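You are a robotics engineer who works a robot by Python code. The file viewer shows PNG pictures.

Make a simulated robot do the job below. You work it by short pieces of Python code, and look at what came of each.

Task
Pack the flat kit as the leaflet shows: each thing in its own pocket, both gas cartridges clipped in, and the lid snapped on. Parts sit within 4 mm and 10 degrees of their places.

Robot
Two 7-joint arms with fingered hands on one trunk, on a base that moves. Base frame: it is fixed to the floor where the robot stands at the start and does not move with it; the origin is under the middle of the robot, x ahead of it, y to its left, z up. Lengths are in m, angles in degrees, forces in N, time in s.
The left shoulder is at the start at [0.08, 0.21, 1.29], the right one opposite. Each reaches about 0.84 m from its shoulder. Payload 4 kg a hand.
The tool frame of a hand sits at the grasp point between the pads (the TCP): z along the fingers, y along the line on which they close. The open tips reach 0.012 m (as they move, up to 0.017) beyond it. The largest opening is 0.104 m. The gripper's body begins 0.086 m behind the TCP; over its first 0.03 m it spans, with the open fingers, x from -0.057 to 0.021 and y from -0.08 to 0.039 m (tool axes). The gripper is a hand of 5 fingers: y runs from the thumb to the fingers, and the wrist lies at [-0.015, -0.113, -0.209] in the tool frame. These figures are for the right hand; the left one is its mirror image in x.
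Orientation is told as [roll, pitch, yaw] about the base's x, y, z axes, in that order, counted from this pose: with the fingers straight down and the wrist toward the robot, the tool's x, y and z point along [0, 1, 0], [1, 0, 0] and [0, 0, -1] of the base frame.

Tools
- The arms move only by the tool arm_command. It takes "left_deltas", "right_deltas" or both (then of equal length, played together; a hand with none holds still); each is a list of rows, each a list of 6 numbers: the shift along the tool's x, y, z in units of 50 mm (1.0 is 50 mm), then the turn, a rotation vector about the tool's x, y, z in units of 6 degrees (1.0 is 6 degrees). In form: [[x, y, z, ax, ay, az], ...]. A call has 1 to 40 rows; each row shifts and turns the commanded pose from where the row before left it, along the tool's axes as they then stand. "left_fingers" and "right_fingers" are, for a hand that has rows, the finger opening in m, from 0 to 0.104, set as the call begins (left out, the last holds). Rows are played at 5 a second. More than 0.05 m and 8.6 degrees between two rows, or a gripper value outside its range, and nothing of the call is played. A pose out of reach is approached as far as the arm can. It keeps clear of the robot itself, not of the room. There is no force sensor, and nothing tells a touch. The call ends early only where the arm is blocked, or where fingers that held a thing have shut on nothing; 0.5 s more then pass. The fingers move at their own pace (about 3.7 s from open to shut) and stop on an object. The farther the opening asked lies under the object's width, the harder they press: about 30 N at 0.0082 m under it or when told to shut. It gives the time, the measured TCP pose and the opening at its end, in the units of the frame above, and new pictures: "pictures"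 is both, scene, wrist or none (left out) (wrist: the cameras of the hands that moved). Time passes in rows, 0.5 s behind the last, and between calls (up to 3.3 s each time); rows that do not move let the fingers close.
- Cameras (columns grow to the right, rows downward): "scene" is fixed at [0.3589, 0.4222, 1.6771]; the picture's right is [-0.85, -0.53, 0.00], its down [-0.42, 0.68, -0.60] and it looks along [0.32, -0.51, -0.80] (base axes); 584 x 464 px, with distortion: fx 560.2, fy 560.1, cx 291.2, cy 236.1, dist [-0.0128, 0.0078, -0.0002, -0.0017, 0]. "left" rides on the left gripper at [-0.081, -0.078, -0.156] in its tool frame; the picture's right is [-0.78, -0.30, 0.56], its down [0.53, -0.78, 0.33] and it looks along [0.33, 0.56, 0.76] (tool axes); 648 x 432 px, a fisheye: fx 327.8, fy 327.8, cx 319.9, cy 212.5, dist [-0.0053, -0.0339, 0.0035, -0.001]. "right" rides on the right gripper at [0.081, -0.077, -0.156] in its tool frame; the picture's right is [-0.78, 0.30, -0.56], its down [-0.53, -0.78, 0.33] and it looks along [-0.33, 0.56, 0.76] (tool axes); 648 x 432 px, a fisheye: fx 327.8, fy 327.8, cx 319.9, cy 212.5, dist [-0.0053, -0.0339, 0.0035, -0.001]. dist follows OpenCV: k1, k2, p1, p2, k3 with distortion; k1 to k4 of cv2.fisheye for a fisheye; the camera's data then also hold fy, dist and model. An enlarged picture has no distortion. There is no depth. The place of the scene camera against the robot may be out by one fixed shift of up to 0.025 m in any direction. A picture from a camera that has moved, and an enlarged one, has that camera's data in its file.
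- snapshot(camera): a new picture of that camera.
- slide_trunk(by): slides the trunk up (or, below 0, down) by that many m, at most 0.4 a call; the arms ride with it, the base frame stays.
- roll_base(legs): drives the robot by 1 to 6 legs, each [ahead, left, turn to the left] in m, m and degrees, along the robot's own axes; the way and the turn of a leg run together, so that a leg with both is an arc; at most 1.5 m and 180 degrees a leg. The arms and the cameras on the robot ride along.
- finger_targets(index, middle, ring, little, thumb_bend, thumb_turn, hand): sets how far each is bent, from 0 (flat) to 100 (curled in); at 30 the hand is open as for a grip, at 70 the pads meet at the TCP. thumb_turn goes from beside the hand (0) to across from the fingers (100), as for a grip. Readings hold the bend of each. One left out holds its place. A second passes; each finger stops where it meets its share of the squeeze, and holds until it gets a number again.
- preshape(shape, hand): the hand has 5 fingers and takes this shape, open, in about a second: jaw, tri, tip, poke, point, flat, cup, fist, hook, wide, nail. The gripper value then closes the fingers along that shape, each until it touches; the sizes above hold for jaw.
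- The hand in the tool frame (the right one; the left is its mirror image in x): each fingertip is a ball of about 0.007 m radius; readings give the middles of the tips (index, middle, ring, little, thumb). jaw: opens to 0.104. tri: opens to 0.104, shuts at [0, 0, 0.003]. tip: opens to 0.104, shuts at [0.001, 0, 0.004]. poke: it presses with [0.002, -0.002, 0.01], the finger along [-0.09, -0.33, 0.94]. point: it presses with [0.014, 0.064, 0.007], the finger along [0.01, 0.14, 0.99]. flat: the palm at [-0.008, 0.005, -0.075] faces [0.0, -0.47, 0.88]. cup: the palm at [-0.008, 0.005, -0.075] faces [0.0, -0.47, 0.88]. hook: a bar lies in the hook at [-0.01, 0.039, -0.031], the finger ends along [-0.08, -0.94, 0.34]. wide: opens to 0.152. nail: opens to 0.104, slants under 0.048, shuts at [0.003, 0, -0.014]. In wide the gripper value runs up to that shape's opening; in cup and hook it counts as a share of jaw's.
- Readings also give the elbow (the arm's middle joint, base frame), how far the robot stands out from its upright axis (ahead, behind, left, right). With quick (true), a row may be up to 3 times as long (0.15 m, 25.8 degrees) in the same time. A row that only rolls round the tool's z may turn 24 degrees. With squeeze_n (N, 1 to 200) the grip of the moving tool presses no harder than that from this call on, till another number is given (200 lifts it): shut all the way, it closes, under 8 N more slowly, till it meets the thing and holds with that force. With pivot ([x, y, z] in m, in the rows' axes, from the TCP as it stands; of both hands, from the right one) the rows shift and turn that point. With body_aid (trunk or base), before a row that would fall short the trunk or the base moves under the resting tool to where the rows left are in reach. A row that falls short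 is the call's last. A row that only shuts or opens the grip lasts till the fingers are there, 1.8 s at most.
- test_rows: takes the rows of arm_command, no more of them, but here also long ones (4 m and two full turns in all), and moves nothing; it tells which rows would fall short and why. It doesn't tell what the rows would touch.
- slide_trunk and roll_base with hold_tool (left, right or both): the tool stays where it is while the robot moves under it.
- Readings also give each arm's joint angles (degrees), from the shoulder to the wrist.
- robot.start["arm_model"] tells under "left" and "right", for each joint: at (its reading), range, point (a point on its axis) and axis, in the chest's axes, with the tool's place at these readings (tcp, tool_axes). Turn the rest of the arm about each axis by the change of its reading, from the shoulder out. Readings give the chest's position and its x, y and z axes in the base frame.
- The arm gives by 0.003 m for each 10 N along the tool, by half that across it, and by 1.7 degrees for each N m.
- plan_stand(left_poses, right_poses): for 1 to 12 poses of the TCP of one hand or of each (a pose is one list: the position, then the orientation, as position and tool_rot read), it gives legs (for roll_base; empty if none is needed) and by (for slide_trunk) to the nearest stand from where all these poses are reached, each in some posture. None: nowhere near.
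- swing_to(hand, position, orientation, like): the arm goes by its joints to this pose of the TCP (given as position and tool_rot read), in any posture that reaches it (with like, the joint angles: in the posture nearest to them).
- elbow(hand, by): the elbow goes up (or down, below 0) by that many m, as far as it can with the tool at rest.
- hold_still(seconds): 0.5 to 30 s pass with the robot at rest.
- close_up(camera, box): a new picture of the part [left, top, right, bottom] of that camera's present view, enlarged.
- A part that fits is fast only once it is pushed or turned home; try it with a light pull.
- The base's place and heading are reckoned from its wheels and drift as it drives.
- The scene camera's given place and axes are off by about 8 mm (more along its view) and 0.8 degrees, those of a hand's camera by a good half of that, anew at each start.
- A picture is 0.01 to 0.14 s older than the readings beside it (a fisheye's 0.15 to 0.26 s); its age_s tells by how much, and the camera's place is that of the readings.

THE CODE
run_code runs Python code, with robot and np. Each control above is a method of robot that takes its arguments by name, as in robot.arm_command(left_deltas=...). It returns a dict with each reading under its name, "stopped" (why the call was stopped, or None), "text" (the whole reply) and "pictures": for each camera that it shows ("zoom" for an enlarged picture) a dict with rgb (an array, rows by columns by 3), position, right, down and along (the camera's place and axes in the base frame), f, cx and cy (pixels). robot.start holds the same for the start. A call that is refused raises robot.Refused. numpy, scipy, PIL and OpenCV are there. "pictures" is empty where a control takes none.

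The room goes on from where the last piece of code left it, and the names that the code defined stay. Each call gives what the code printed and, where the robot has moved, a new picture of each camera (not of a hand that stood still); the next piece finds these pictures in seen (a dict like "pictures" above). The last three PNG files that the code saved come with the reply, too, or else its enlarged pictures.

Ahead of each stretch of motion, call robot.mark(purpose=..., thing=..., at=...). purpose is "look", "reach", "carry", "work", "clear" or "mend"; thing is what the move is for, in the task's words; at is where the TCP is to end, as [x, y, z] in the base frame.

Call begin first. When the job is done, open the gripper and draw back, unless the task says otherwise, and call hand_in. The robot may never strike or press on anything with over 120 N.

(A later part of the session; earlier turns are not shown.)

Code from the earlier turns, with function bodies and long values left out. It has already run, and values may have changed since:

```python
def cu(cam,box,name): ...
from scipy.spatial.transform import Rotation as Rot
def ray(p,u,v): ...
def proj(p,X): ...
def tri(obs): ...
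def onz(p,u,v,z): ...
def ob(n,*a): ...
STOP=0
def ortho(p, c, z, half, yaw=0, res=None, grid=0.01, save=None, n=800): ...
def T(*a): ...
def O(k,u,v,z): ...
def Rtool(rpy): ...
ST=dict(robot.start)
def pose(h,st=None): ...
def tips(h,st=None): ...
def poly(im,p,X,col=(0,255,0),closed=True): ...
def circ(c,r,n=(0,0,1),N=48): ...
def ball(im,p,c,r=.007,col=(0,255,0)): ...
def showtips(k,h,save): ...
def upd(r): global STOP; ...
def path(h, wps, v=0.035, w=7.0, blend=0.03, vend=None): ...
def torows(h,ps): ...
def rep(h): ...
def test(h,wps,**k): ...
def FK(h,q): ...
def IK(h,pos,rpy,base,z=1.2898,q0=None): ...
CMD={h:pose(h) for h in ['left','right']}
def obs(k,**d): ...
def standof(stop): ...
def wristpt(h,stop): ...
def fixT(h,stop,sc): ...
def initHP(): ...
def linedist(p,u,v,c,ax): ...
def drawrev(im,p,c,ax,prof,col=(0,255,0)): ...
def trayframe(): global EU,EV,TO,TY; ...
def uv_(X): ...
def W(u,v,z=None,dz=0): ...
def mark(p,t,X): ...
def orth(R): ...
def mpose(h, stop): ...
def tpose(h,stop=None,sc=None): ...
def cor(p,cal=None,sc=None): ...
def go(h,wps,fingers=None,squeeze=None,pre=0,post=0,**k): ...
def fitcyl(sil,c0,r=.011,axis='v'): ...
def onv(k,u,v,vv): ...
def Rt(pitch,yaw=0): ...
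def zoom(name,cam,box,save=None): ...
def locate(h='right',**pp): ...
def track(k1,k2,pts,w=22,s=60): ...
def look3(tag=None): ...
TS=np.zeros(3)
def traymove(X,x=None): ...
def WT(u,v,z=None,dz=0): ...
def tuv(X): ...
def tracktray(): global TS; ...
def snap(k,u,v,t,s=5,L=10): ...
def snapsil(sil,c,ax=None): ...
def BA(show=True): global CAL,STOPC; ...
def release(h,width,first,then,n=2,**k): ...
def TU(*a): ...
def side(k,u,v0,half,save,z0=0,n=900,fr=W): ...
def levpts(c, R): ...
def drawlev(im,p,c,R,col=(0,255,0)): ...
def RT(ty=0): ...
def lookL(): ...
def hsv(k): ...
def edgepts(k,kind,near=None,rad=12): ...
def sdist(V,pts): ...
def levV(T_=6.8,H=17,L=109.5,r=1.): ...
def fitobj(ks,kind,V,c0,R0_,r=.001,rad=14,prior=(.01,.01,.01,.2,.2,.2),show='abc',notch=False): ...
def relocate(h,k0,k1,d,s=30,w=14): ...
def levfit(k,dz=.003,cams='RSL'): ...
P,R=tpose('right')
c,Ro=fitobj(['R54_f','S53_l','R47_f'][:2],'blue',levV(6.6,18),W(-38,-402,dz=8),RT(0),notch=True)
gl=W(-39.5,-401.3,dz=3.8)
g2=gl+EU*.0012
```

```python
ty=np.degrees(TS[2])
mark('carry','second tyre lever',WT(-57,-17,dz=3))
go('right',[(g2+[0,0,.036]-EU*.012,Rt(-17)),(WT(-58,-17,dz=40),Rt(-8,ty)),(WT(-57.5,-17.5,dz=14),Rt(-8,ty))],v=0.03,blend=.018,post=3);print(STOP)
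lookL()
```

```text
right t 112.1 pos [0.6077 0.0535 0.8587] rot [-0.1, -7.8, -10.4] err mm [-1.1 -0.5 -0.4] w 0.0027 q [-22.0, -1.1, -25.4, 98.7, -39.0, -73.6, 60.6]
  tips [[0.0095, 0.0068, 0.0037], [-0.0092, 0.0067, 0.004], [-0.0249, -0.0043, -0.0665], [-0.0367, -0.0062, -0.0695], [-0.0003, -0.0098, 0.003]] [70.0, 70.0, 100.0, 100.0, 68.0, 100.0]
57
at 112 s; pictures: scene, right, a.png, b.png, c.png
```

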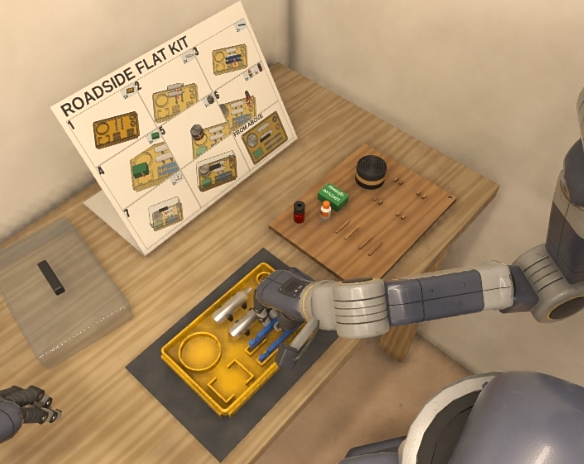

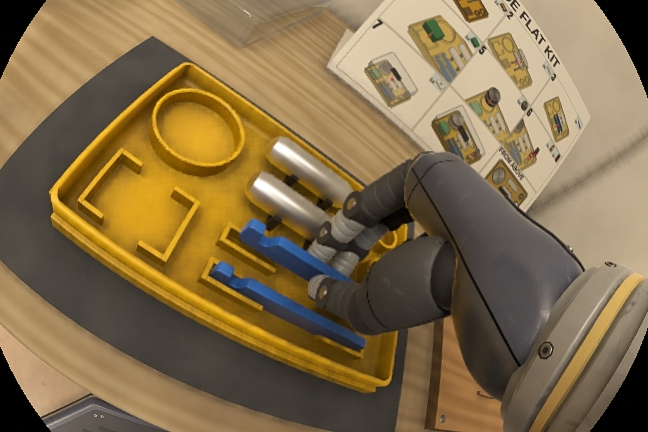

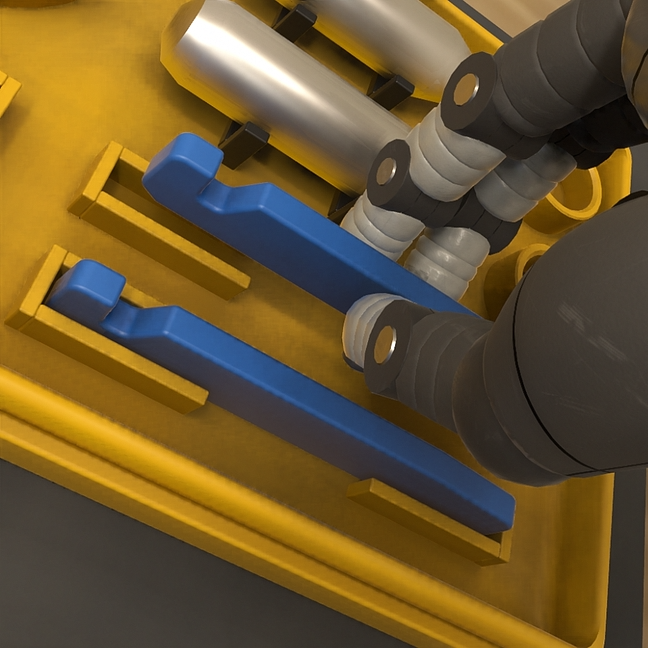

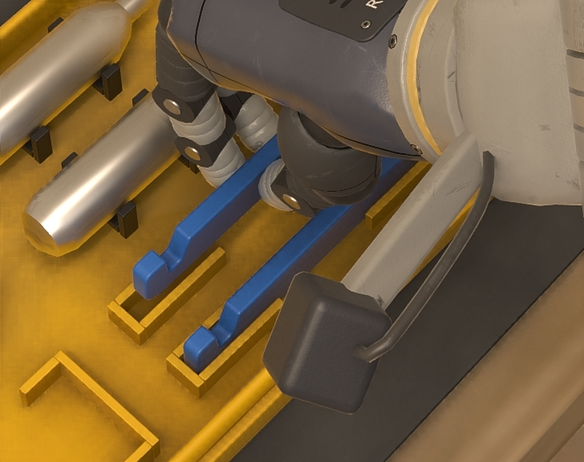

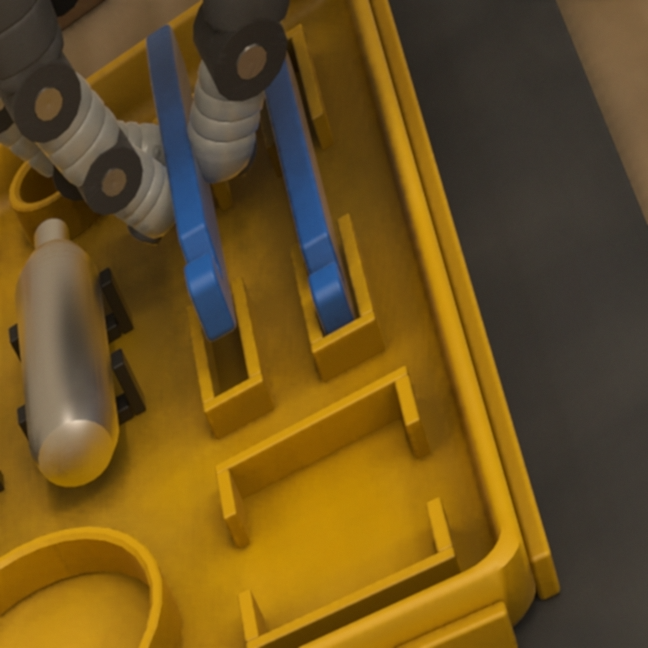

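```python
dR=dict(l1FL=(112,141),l1NL=(81,194),l2FL=(55,243),l2NL=(19,309),c2LN=(256,131),l2NR=(510,562),c1LN=(306,14),c1RN=(403,83))
dL=dict(l1FL=(204,409),l1NL=(264,380),l2FL=(312,351),l2NL=(376,317),pFR=(216,467),pNR=(406,365),pNL=(456,554))
locate(R57_f=dR);locate('left',L57_f=dL);print('cmd',tuv(CMD['right'][0]))
c,Ro=fitobj(['R57_f','S57_f','L57_f'],'blue',levV(6.8,18),WT(-83,-17,dz=3.5),RT(ty),notch=True,rad=6);print('first',tuv(c))
levfit('57');
```

```text
locate res [-0.5 -0.9  0.6  0.  -0.6  1.1 -0.6  0.6  1.5  0.3 -2.8 -1.2  0.4 -0.8  2.3  0.7] tcp [-63.5 -18.9  13. ] rot [ 0.09 -0.26 -0.12]
locate res [ 0.6  1.6 -1.3 -0.9  1.2 -0.  -0.8 -0.  -0.8 -1.   1.9  0.1 -0.4  0.5] tcp [ -1.4 361.4 116.1] rot [-0.02  0.02 -0.21]
cmd [-57.5 -17.5  14. ]
n [98, 28, 91] median res px 0.45 rot(u,v,z) [ 1.33 -4.97  0.3 ]
first [-82.2531 -17.607    1.4475]
n [72, 30, 58] median res px 0.28 rot(u,v,z) [ 1.31 -2.02  0.01]
tcp [-58.9531 -18.7244  12.9572] top mid [-59.1088 -19.7584  17.481 ] bottom ends [-58.5085  35.4381   0.7468] [-58.4402 -74.1334  -1.7532]
at 112 s; pictures: a.png, b.png, c.png
```

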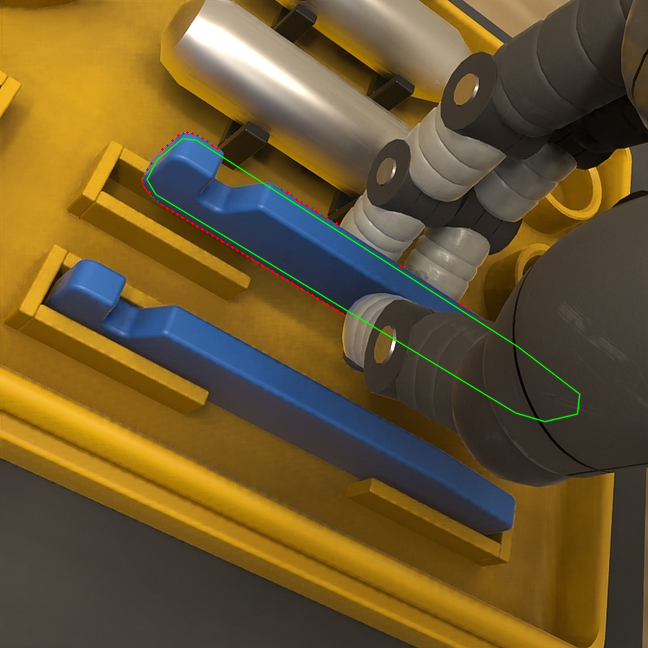

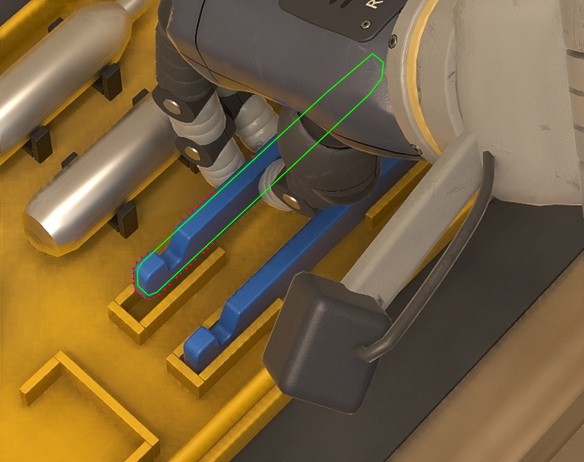

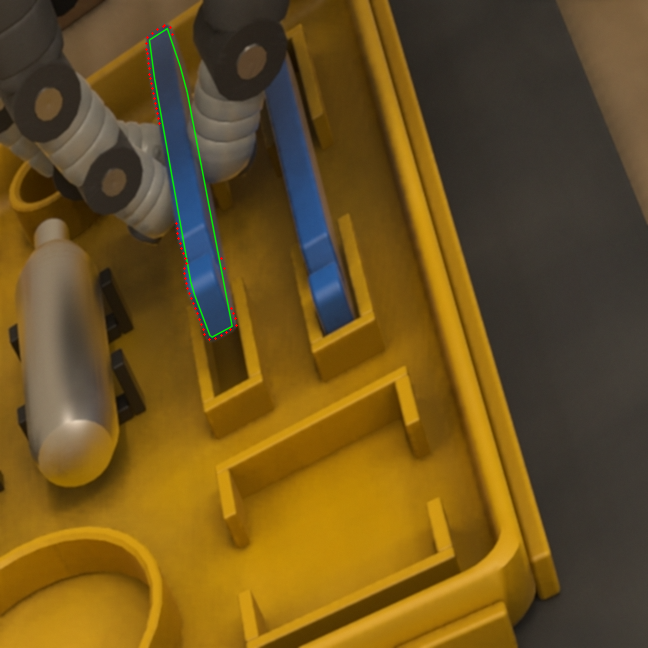

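```python
cp,cR=CMD['right']
cR=Rot.from_rotvec(EU*np.radians(-1.0)).as_matrix()@cR
p1=cp+EU*.0011+EV*.002+[0,0,-.004]
go('right',[(p1,cR)],v=0.003,post=2);print(STOP)
lookL();k=str(STOP);relocate('right','R57_f','R%s_f'%k,dR,s=45);relocate('left','L57_f','L%s_f'%k,dL);levfit(k);
```

```text
right t 113.4 pos [0.6109 0.0553 0.854 ] rot [-1.1, -8.0, -10.4] err mm [ 0.6 -0.5 -1.1] w 0.0027 q [-22.4, 0.2, -25.8, 96.9, -39.3, -74.2, 61.2]
  tips [[0.0095, 0.0068, 0.0037], [-0.0092, 0.0067, 0.004], [-0.0249, -0.0043, -0.0665], [-0.0367, -0.0062, -0.0695], [-0.0003, -0.0098, 0.003]] [70.0, 70.0, 100.0, 100.0, 68.0, 100.0]
58
locate res [ 0.5 -0.2 -1.1  1.1 -0.5  0.6  1.8 -0.  -2.  -1.   0.2 -1.1  2.1  0.4] tcp [-60.5 -16.1   9.5] rot [ 0.03 -0.39 -0.02]
locate res [ 0.8  1.3 -1.5 -0.9  1.2  0.1 -0.7  0.  -0.9 -1.   1.9  0.  -0.4  0.5] tcp [ -1.3 361.4 116.1] rot [-0.03  0.01 -0.2 ]
n [71, 17, 54] median res px 0.22 rot(u,v,z) [ 0.35 -2.42  0.08]
tcp [-55.999  -15.8393   9.4789] top mid [-56.33   -16.7321  14.2036] bottom ends [-55.6496  38.1761  -3.4502] [-55.4884 -71.4217  -4.1097]
at 113 s; pictures: scene, right, a.png, b.png, c.png
```

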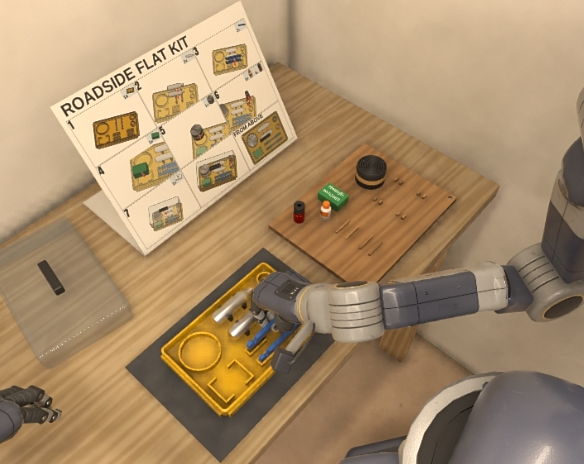

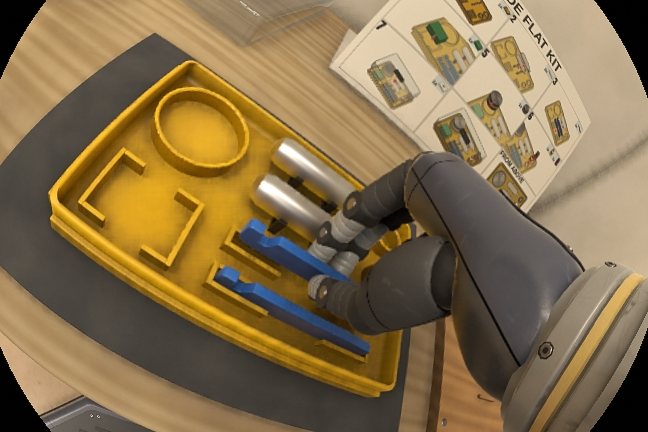

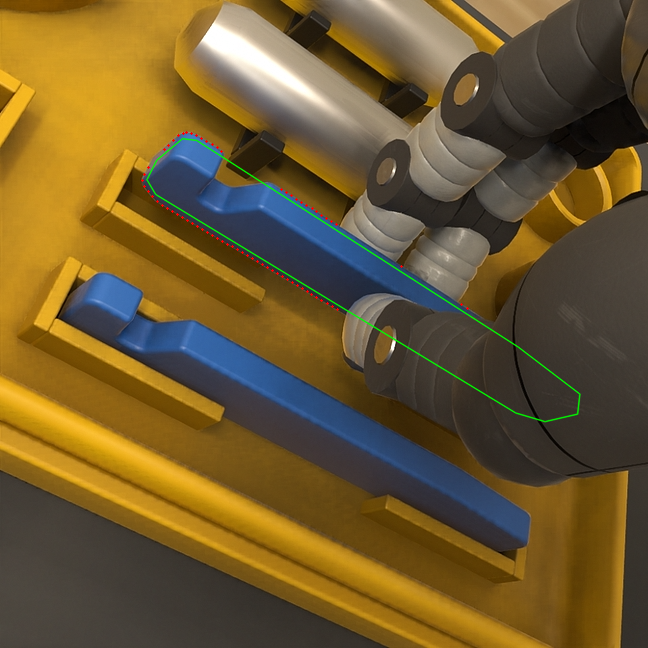

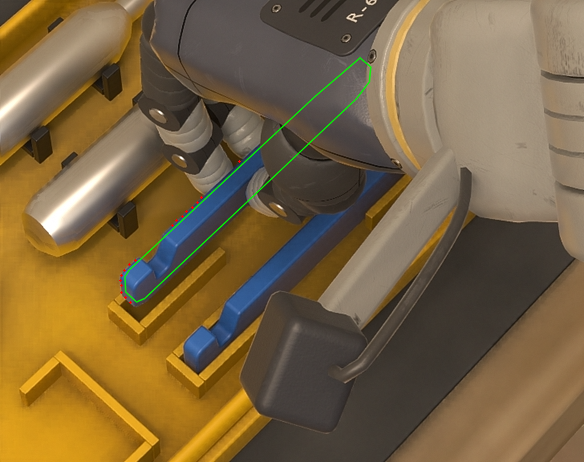

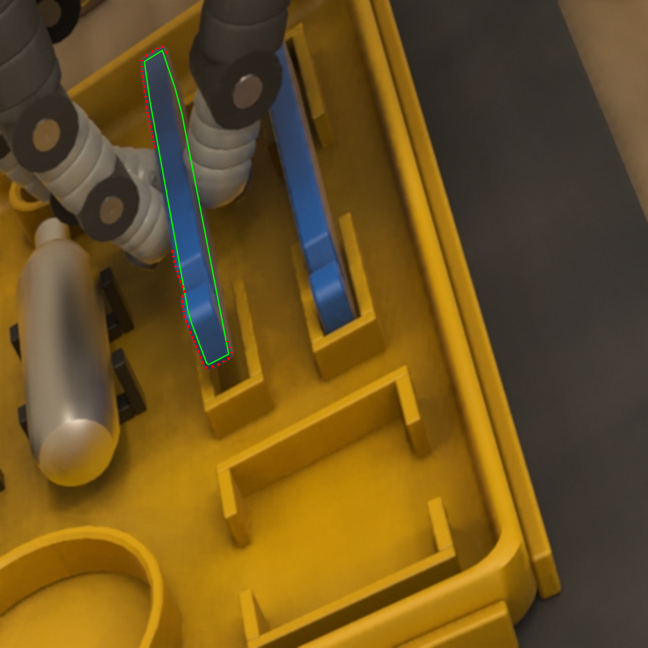

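```python
cp,cR=CMD['right']
p1=cp-EU*.0018+[0,0,-.001]
go('right',[(p1,cR),(p1+[0,0,-.006],cR)],v=0.003,blend=.001,post=2);print(STOP)
lookL();k=str(STOP);print(track('R58_f','R%s_f'%k,[(195,175),(245,205),(450,260)],w=18,s=25),track('S58_f','S%s_f'%k,[(60,355),(200,345)],w=18,s=25))
relocate('right','R57_f','R%s_f'%k,dR,s=55);relocate('left','L57_f','L%s_f'%k,dL);levfit(k);
```

```text
right t 114.9 pos [0.6091 0.0559 0.8496] rot [-1.1, -8.1, -10.4] err mm [ 0.6 -0.2  1.5] w 0.0029 q [-22.4, -0.3, -25.8, 96.2, -39.8, -73.4, 62.0]
  tips [[0.0095, 0.0068, 0.0037], [-0.0092, 0.0067, 0.004], [-0.0249, -0.0043, -0.0665], [-0.0367, -0.0062, -0.0695], [-0.0003, -0.0098, 0.003]] [70.0, 70.0, 100.0, 100.0, 68.0, 100.0]
59
[(14.4, -7.1, 0.98), (11.9, -4.3, 0.98), (-0.3, -0.5, 0.97)] [(0.0, 0.0, 1.0), (-0.0, 0.0, 1.0)]
locate res [ 0.6 -0.2 -1.2  0.9 -0.6  0.6  1.8 -0.5 -2.2 -0.9  2.7  0.1] tcp [-62.2 -16.1   3.9] rot [ 0.07 -0.23 -0.06]
locate res [ 0.9  1.2 -1.5 -0.9  1.3 -0.  -0.7  0.1 -0.9 -1.   1.9  0.  -0.6  0.5] tcp [ -1.3 361.2 116.1] rot [-0.03  0.   -0.23]
n [71, 20, 50] median res px 0.4 rot(u,v,z) [ 5.34 -1.37  0.61]
tcp [-57.7567 -15.8495   3.93  ] top mid [-57.9628 -17.4359   9.1201] bottom ends [-58.182   38.8014  -3.7   ] [-56.9042 -70.3161 -13.893 ]
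at 115 s; pictures: scene, right, a.png, b.png, c.png
```

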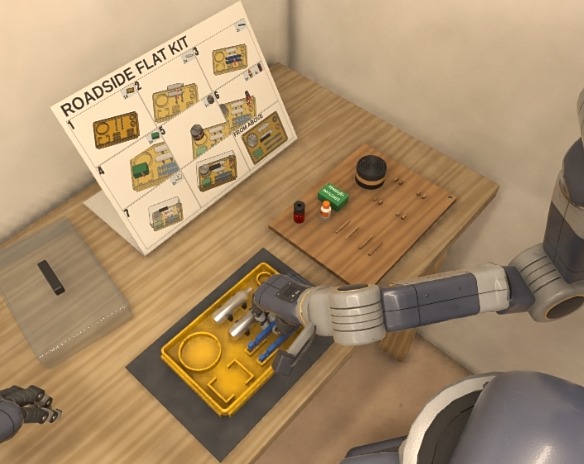

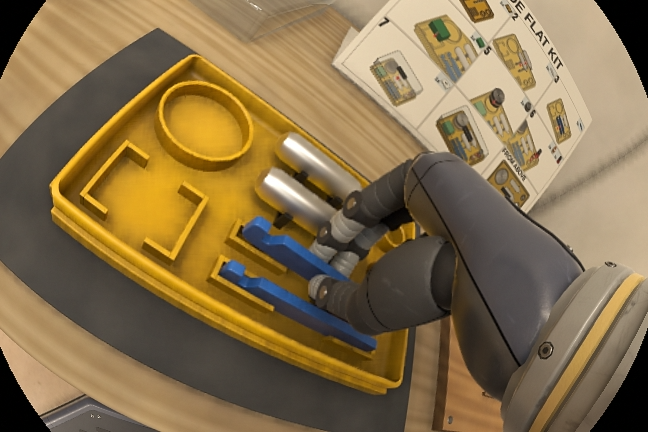

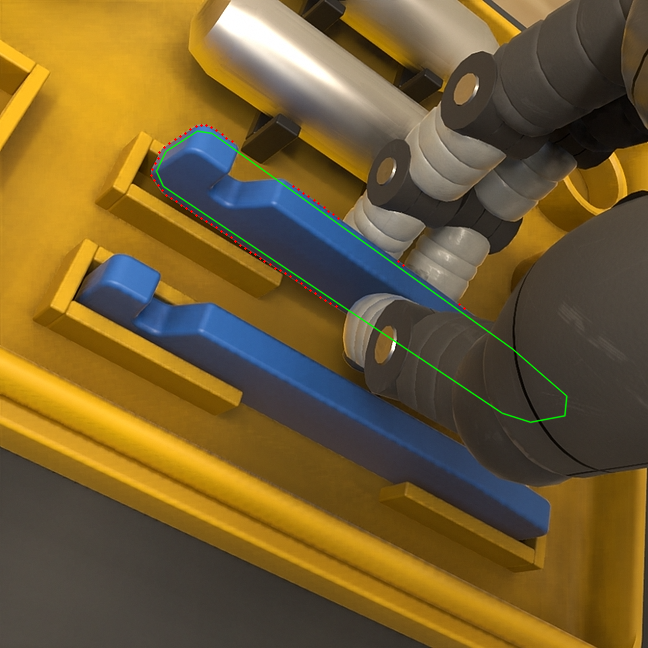

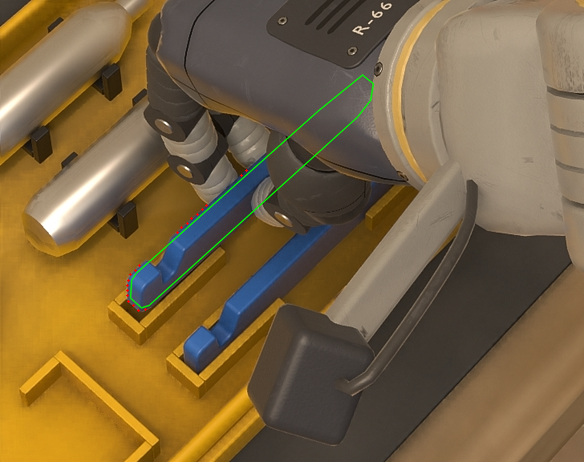

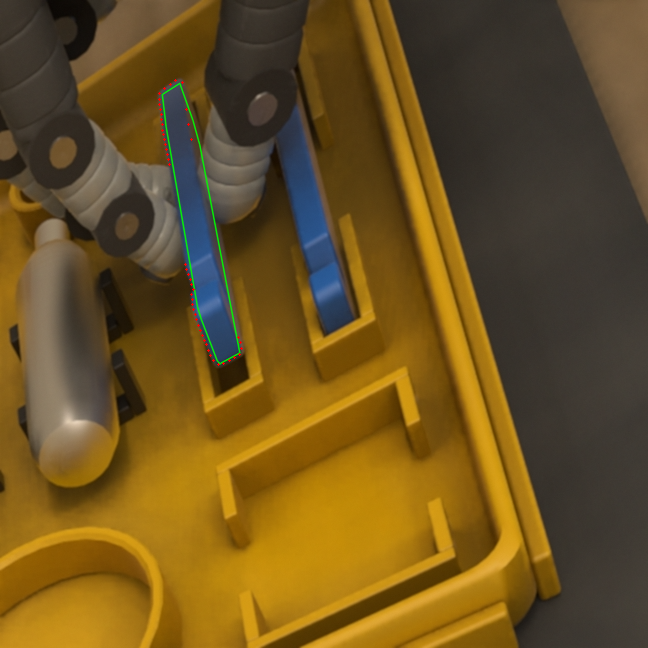

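```python
cp,cR=CMD['right']
cR=Rot.from_rotvec([0,0,np.radians(-.4)]).as_matrix()@cR
p1=cp+EU*.001
go('right',[(p1,cR),(p1+[0,0,-.0025],cR)],v=0.002,blend=.0005,post=2);print(STOP)
lookL();k=str(STOP);print(track('R58_f','R%s_f'%k,[(195,175),(245,205),(450,260)],w=18,s=25),track('S58_f','S%s_f'%k,[(60,355),(200,345)],w=18,s=25))
relocate('right','R57_f','R%s_f'%k,dR,s=55);relocate('left','L57_f','L%s_f'%k,dL);levfit(k);
```

```text
right t 116.2 pos [0.6102 0.055  0.8472] rot [-0.9, -8.1, -10.8] err mm [ 0.7 -0.9  1.6] w 0.0029 q [-22.4, 0.0, -25.8, 95.7, -39.9, -73.5, 62.7]
  tips [[0.0095, 0.0068, 0.0037], [-0.0091, 0.0081, 0.0037], [-0.0249, -0.0043, -0.0665], [-0.0367, -0.0062, -0.0695], [-0.0008, -0.0105, 0.0034]] [70.0, 70.0, 100.0, 100.0, 68.0, 100.0]
60
[(22.1, -7.9, 0.97), (20.3, -4.0, 0.97), (0.1, -1.0, 0.99)] [(-0.0, 0.0, 1.0), (-0.0, 0.0, 1.0)]
locate res [ 0.6 -0.2 -1.3  0.6 -0.7  0.7  1.9 -0.5 -1.9 -0.9  2.9  0.2] tcp [-61.4 -16.    2.4] rot [ 0.07 -0.28 -0.1 ]
locate res [ 0.8  1.6 -1.3 -1.   1.2  0.1 -0.8  0.1 -0.9 -1.   2.  -0.  -0.5  0.4] tcp [ -1.6 361.1 116.2] rot [-0.04  0.04 -0.22]
n [72, 25, 44] median res px 0.34 rot(u,v,z) [7.66 0.71 1.27]
tcp [-56.9855 -15.8071   2.3545] top mid [-57.0448 -17.9016   8.2004] bottom ends [-58.4637  38.7927  -2.3245] [-56.124  -69.8018 -16.9505]
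at 116 s; pictures: scene, a.png, b.png, c.png
```

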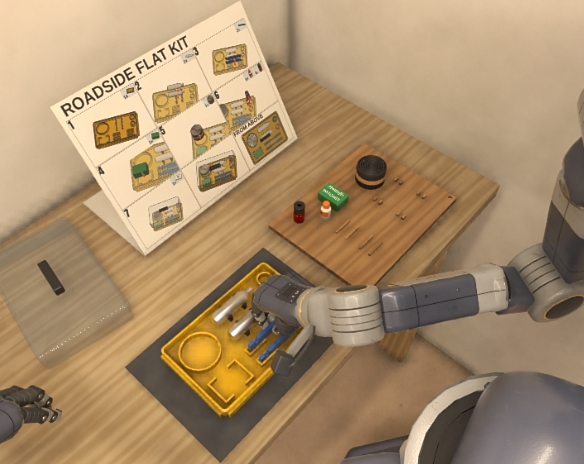

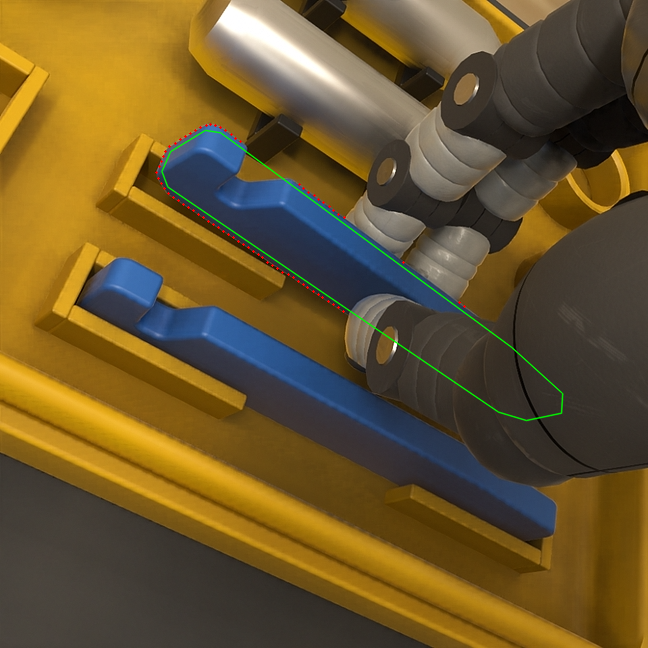

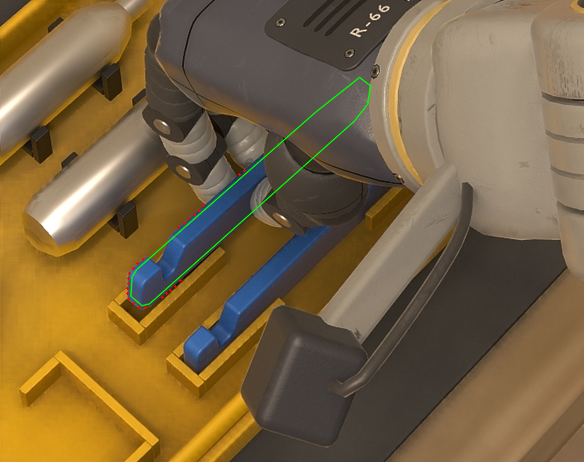

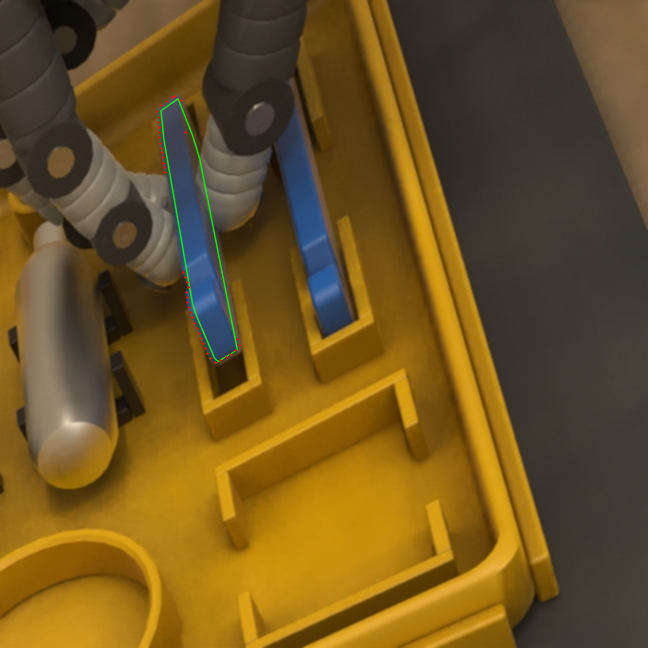

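```python
cp,cR=CMD['right']
cR2=Rot.from_rotvec(EU*np.radians(-5.5)).as_matrix()@cR
mark('mend','second tyre lever',cp)
p1=cp+[0,0,.0035]
go('right',[(p1,cR),(p1+[0,0,.0025]+EU*.0005,cR2)],v=0.003,w=3,blend=.001,post=2);print(STOP)
lookL();k=str(STOP)
dR2=dict(l1FL=(143,134),l1NL=(110,187),l2FL=(87,242),l2NL=(50,311),c2LN=(290,124),l2NR=(550,570))
relocate('right','R60_f','R%s_f'%k,dR2,s=55);relocate('left','L57_f','L%s_f'%k,dL);levfit(k);
```

```text
right t 117.9 pos [0.6108 0.0554 0.852 ] rot [-6.7, -8.1, -10.1] err mm [ 0.8 -0.4  0.4] w 0.0029 q [-24.3, 3.6, -27.5, 93.3, -41.0, -80.0, 61.4]
  tips [[0.0095, 0.0068, 0.0037], [-0.0087, 0.0073, 0.0035], [-0.0249, -0.0043, -0.0665], [-0.0367, -0.0062, -0.0695], [0.0002, -0.0095, 0.0033]] [70.0, 70.0, 100.0, 100.0, 68.0, 100.0]
61
locate res [ 2.3  1.5 -2.  -0.6 -0.3  0.1  1.4 -0.5 -1.1 -0.1] tcp [-60.7 -16.1   5.1] rot [ 0.1  -0.07 -0.13]
locate res [ 0.7  1.3 -1.5 -0.8  1.3 -0.  -0.7 -0.1 -1.  -0.9  1.9  0.1 -0.3  0.6] tcp [ -1.4 361.5 116.2] rot [-0.03  0.02 -0.21]
n [31, 15, 68] median res px 0.34 rot(u,v,z) [-2.41 -5.14  1.28]
tcp [-56.215  -15.8013   5.0549] top mid [-56.9917 -16.5041  10.7361] bottom ends [-56.4868  37.4962  -9.5309] [-54.2555 -71.9798  -4.8203]
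at 118 s; pictures: scene, right, a.png, b.png, c.png
```

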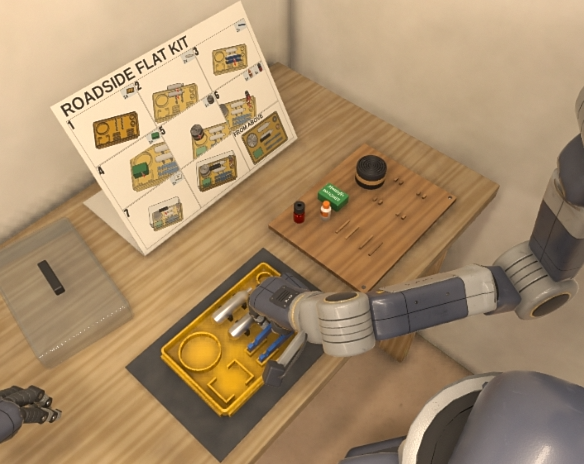

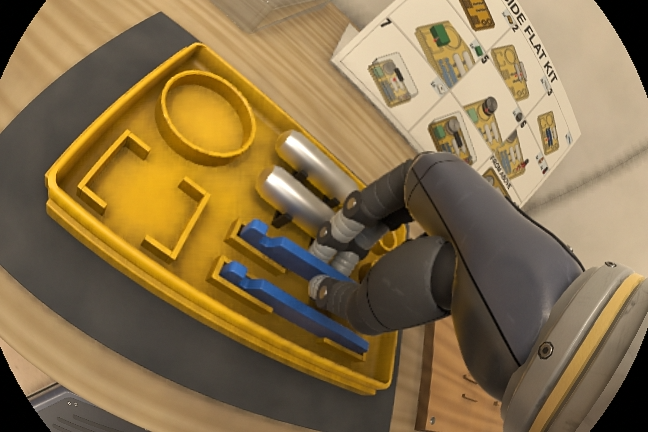

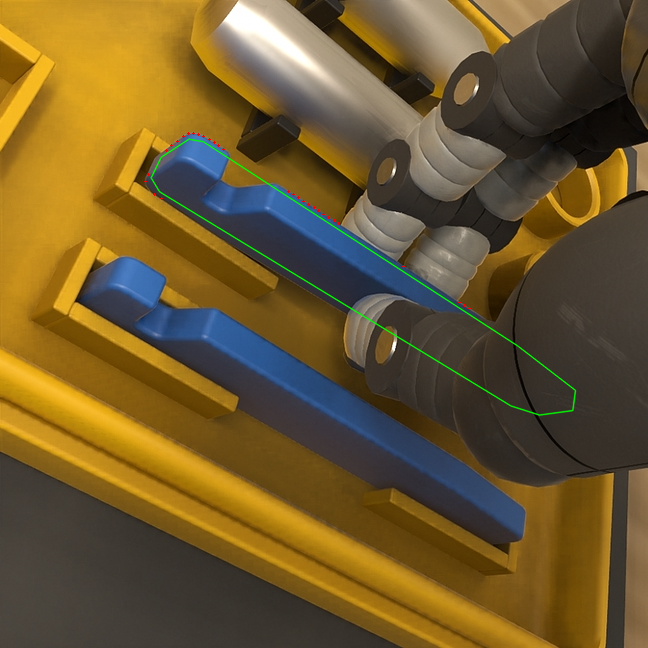

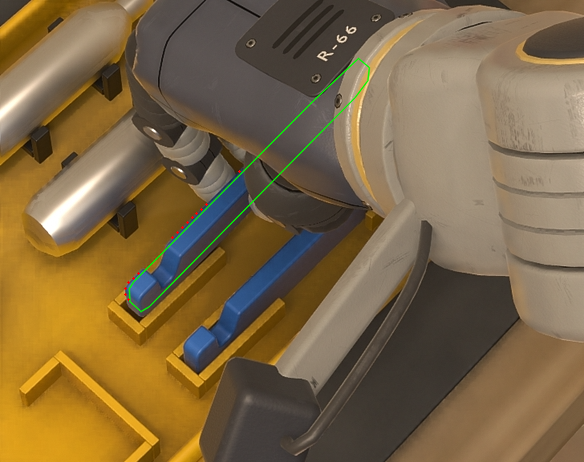

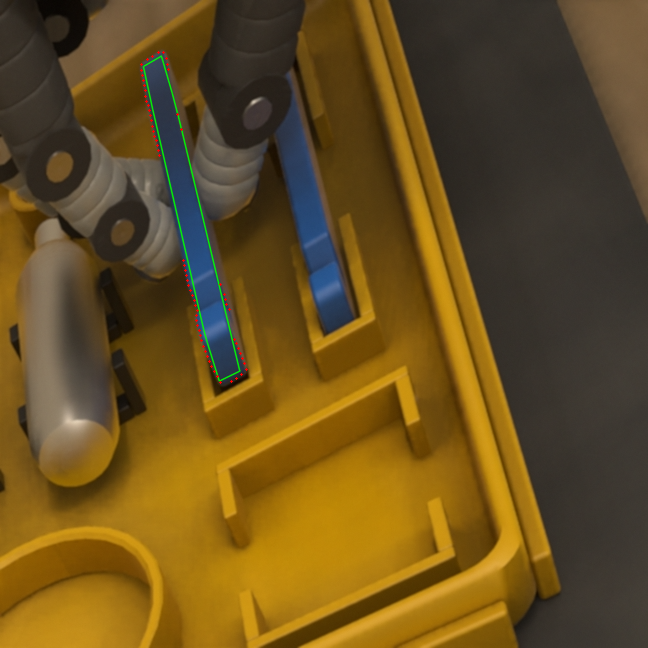

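```python
cp,cR=CMD['right']
cR2=Rot.from_rotvec([0,0,np.radians(-1.2)]).as_matrix()@cR
p1=cp+[0,0,.0012]-EU*.001
go('right',[(p1,cR2)],v=0.003,w=2,post=2);print(STOP)
lookL();k=str(STOP)
relocate('right','R60_f','R%s_f'%k,dR2,s=55);relocate('left','L57_f','L%s_f'%k,dL);levfit(k);
```

```text
right t 118.8 pos [0.6083 0.0554 0.8517] rot [-6.8, -8.0, -10.9] err mm [-0.7 -0.6 -1.1] w 0.0032 q [-24.6, 4.0, -27.6, 93.2, -41.0, -81.2, 62.1]
  tips [[0.0095, 0.0068, 0.0037], [-0.0081, 0.0074, 0.0032], [-0.0249, -0.0043, -0.0665], [-0.0367, -0.0062, -0.0695], [0.0002, -0.0095, 0.0033]] [70.0, 70.0, 100.0, 100.0, 68.0, 100.0]
62
locate res [ 2.   1.4 -2.  -0.6 -0.1  0.1  1.4 -0.7 -1.2 -0.1] tcp [-61.4 -16.5   6.7] rot [ 0.11 -0.18 -0.12]
locate res [ 0.7  1.4 -1.5 -1.1  1.2 -0.  -0.7 -0.  -1.  -0.8  1.9  0.1 -0.3  0.5] tcp [ -1.4 361.4 116.2] rot [-0.03  0.02 -0.21]
n [33, 16, 74] median res px 0.44 rot(u,v,z) [-3.83 -7.29  0.13]
tcp [-56.9085 -16.2322   6.6609] top mid [-58.0898 -16.5121  12.4614] bottom ends [-55.6982  36.9691  -9.0113] [-55.9129 -72.3861  -1.6946]
at 119 s; pictures: scene, a.png, b.png, c.png
```

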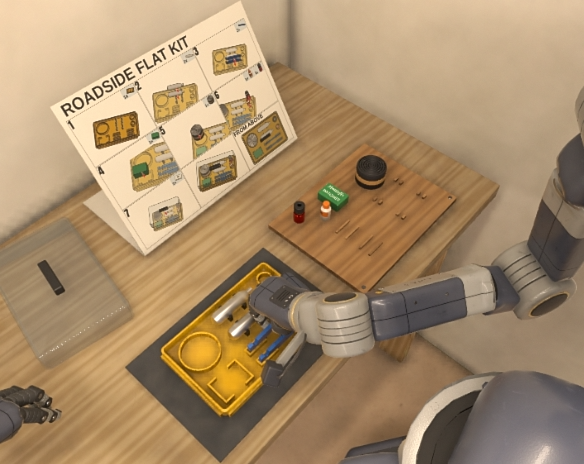

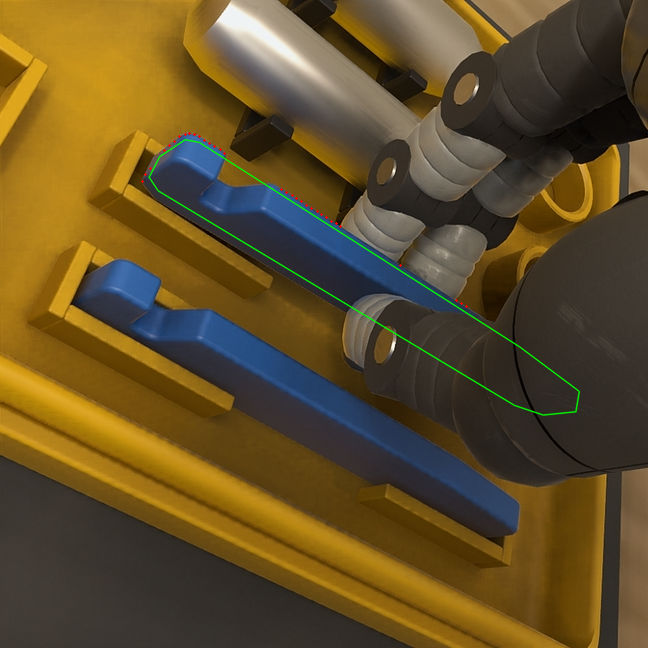

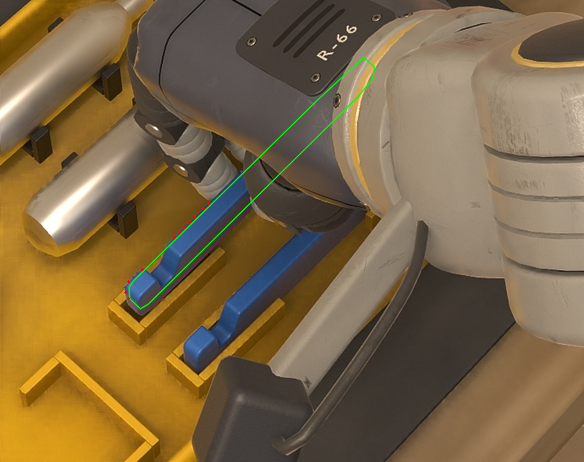

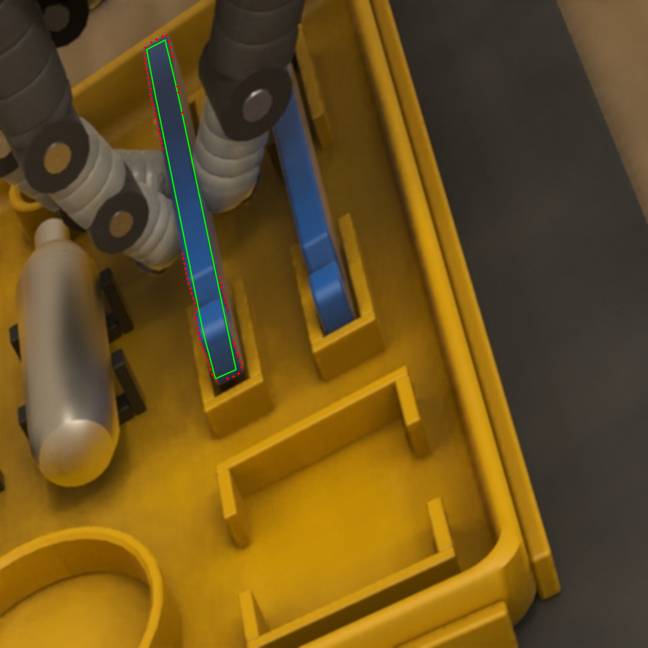

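```python
cp,cR=CMD['right']
cR2=Rot.from_rotvec(EU*np.radians(4.5)).as_matrix()@cR
go('right',[(cp+[0,0,-.002],cR),(cp+[0,0,-.0055],cR2)],v=0.003,w=2.5,blend=.001,post=2);print(STOP)
lookL();k=str(STOP);print(track('R58_f','R%s_f'%k,[(195,175),(245,205),(450,260)],w=18,s=25),track('S58_f','S%s_f'%k,[(60,355),(200,345)],w=18,s=25))
relocate('right','R60_f','R%s_f'%k,dR2,s=55);relocate('left','L57_f','L%s_f'%k,dL);levfit(k);
```

```text
right t 120.3 pos [0.6097 0.0557 0.8468] rot [-2.4, -7.9, -11.9] err mm [ 0.7 -0.3 -0.5] w 0.0032 q [-23.2, 1.3, -26.5, 94.5, -40.4, -76.3, 64.0]
  tips [[0.0095, 0.0068, 0.0037], [-0.0081, 0.0074, 0.0032], [-0.0249, -0.0043, -0.0665], [-0.0367, -0.0062, -0.0695], [0.0002, -0.0095, 0.0033]] [70.0, 70.0, 100.0, 100.0, 68.0, 100.0]
63
[(-0.4, 3.4, 0.98), (1.1, 2.5, 0.97), (-2.3, -2.8, 0.96)] [(-0.0, 0.0, 1.0), (-0.0, 0.0, 1.0)]
locate res [-1.8 -1.5  2.6  2.  -1.5 -0.3  0.6  0.4  1.4 -0.3 -0.9 -0.1] tcp [-61.9 -15.8   1. ] rot [ 0.09 -0.07  0.02]
locate res [ 0.8  1.4 -1.6 -0.8  1.3 -0.  -0.7 -0.  -0.9 -0.9  1.9  0.1 -0.4  0.5] tcp [ -1.4 361.4 116.1] rot [-0.03  0.02 -0.2 ]
n [29, 18, 76] median res px 0.6 rot(u,v,z) [ 0.47 -8.77 -0.03]
tcp [-57.4575 -15.5926   0.9947] top mid [-58.5981 -16.3944   6.6619] bottom ends [-55.8583  38.5513 -10.673 ] [-55.8475 -71.0449 -11.5809]
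at 120 s; pictures: scene, right, a.png, b.png, c.png
```

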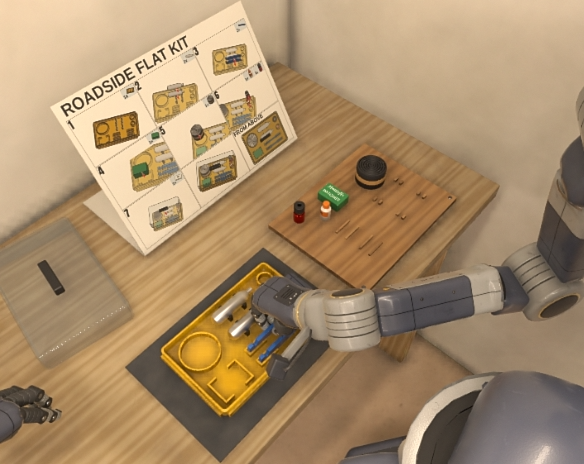

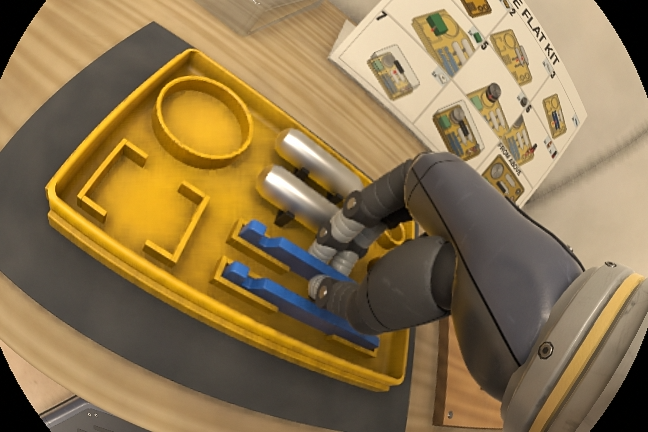

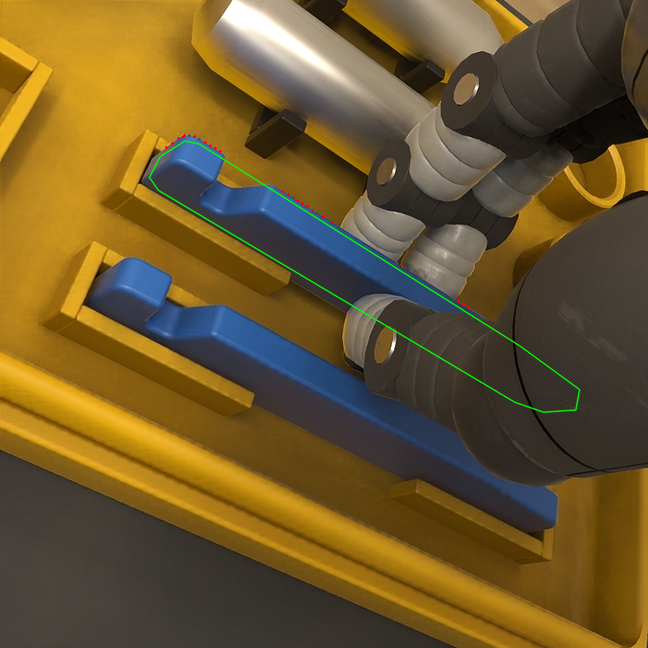

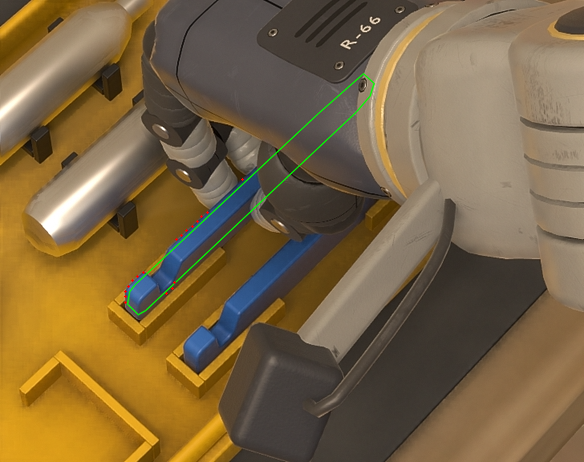

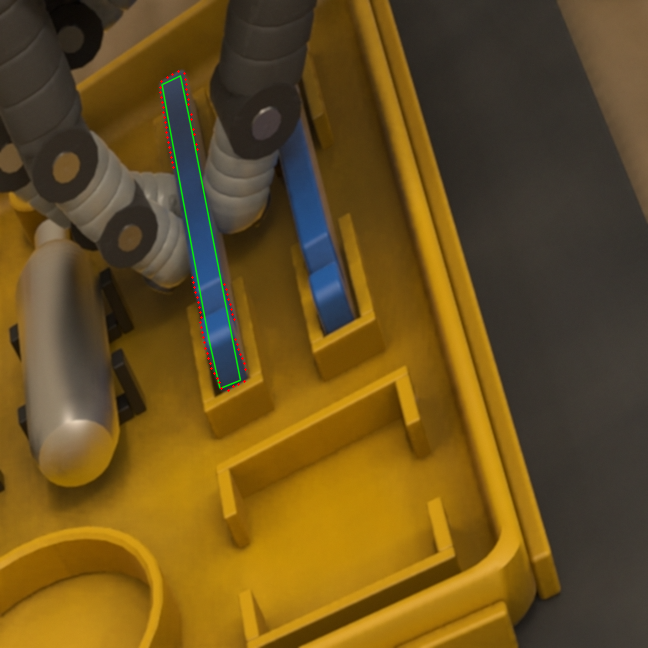

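```python
cp,cR=CMD['right']
mark('clear','second tyre lever',cp+[0,0,.035])
p1=cp+[0,0,.0008]
release('right',0.0095,(p1,cR),[(p1+[0,0,.035],Rt(-6,ty))],n=3,v=0.007);print(STOP)
lookL();print(track('S58_f','S%s_f'%STOP,[(60,355),(200,345)],w=18,s=25))
zoom('S%d_p'%STOP,'scene',[283,172,358,232]);print(track('S_p','S%d_p'%STOP,[(128,253),(336,241),(400,170)]))
```

```text
right t 123.2 pos [0.6088 0.0545 0.882 ] rot [-0.2, -6.0, -10.3] err mm [-0.2 -1.5 -1.1] w 0.0094 q [-22.1, 1.8, -25.4, 101.8, -35.3, -79.5, 56.8]
  tips [[0.0088, 0.0124, 0.0041], [-0.0092, 0.0128, 0.0037], [-0.0241, -0.0065, -0.0556], [-0.0366, -0.0077, -0.0623], [-0.0001, -0.0131, 0.0032]] [66.0, 67.0, 95.0, 96.0, 66.0, 100.0]
64
[(-0.0, 0.0, 1.0), (-0.0, 0.0, 1.0)]
[(0.0, 0.0, 1.0), (0.1, -0.1, 1.0), (-0.0, 0.0, 1.0)]
at 123 s; pictures: scene, right, a.png, b.png, c.png
```

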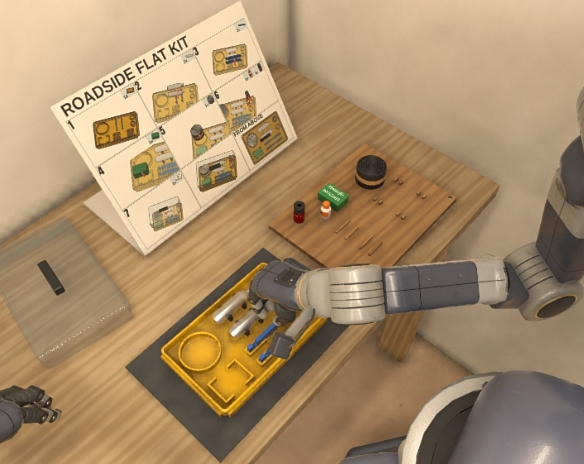

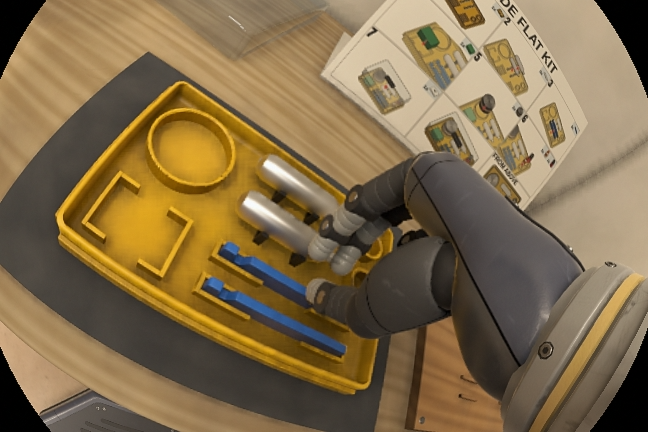

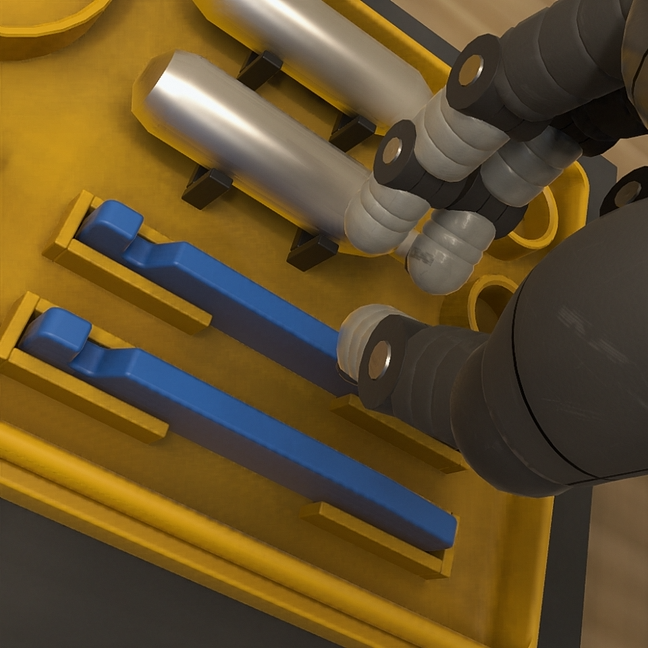

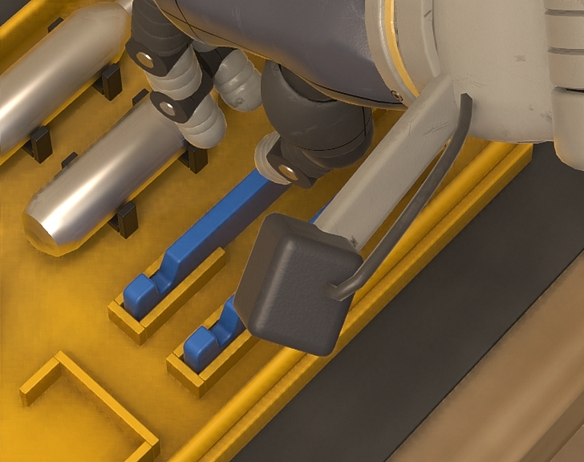

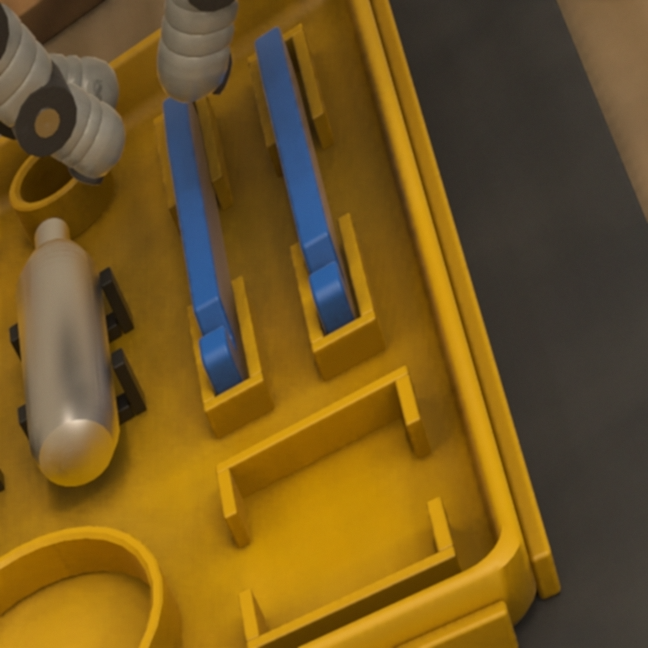

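```python
def boxV(a,b,h,r): return np.array([(i*(a/2-r),j*(b/2-r),k) for i in(-1,1) for j in(-1,1) for k in(-r,-h+r)])/1000
for dims in[(52,36,22,2),(52,36,20,2),(52,36,24,2),(51,35,22,2)]:
    c,Ro=fitobj(['S_p','R_p','R44_b','R54_b'],'green',boxV(*dims),W(44,-302,dz=11),RT(0),r=dims[3]/1000,show='abc' if dims==(52,36,22,2) else '');print(dims,uv_(c))
```

```text
n [107, 106, 75, 72] median res px 1.12 rot(u,v,z) [ 0.03  2.44 -0.84]
(52, 36, 22, 2) [  43.6181 -301.1526   12.1816]
n [109, 106, 75, 72] median res px 0.73 rot(u,v,z) [-0.07 -0.61 -0.77]
(52, 36, 20, 2) [  42.693  -301.1001   11.4529]
n [107, 106, 75, 72] median res px 1.21 rot(u,v,z) [ 0.03  5.74 -0.82]
(52, 36, 24, 2) [  44.636  -301.1826   12.9543]
n [109, 106, 75, 72] median res px 0.72 rot(u,v,z) [ 0.48  0.79 -0.85]
(51, 35, 22, 2) [  42.8756 -301.153    12.4742]
at 123 s; pictures: a.png, b.png, c.png
```

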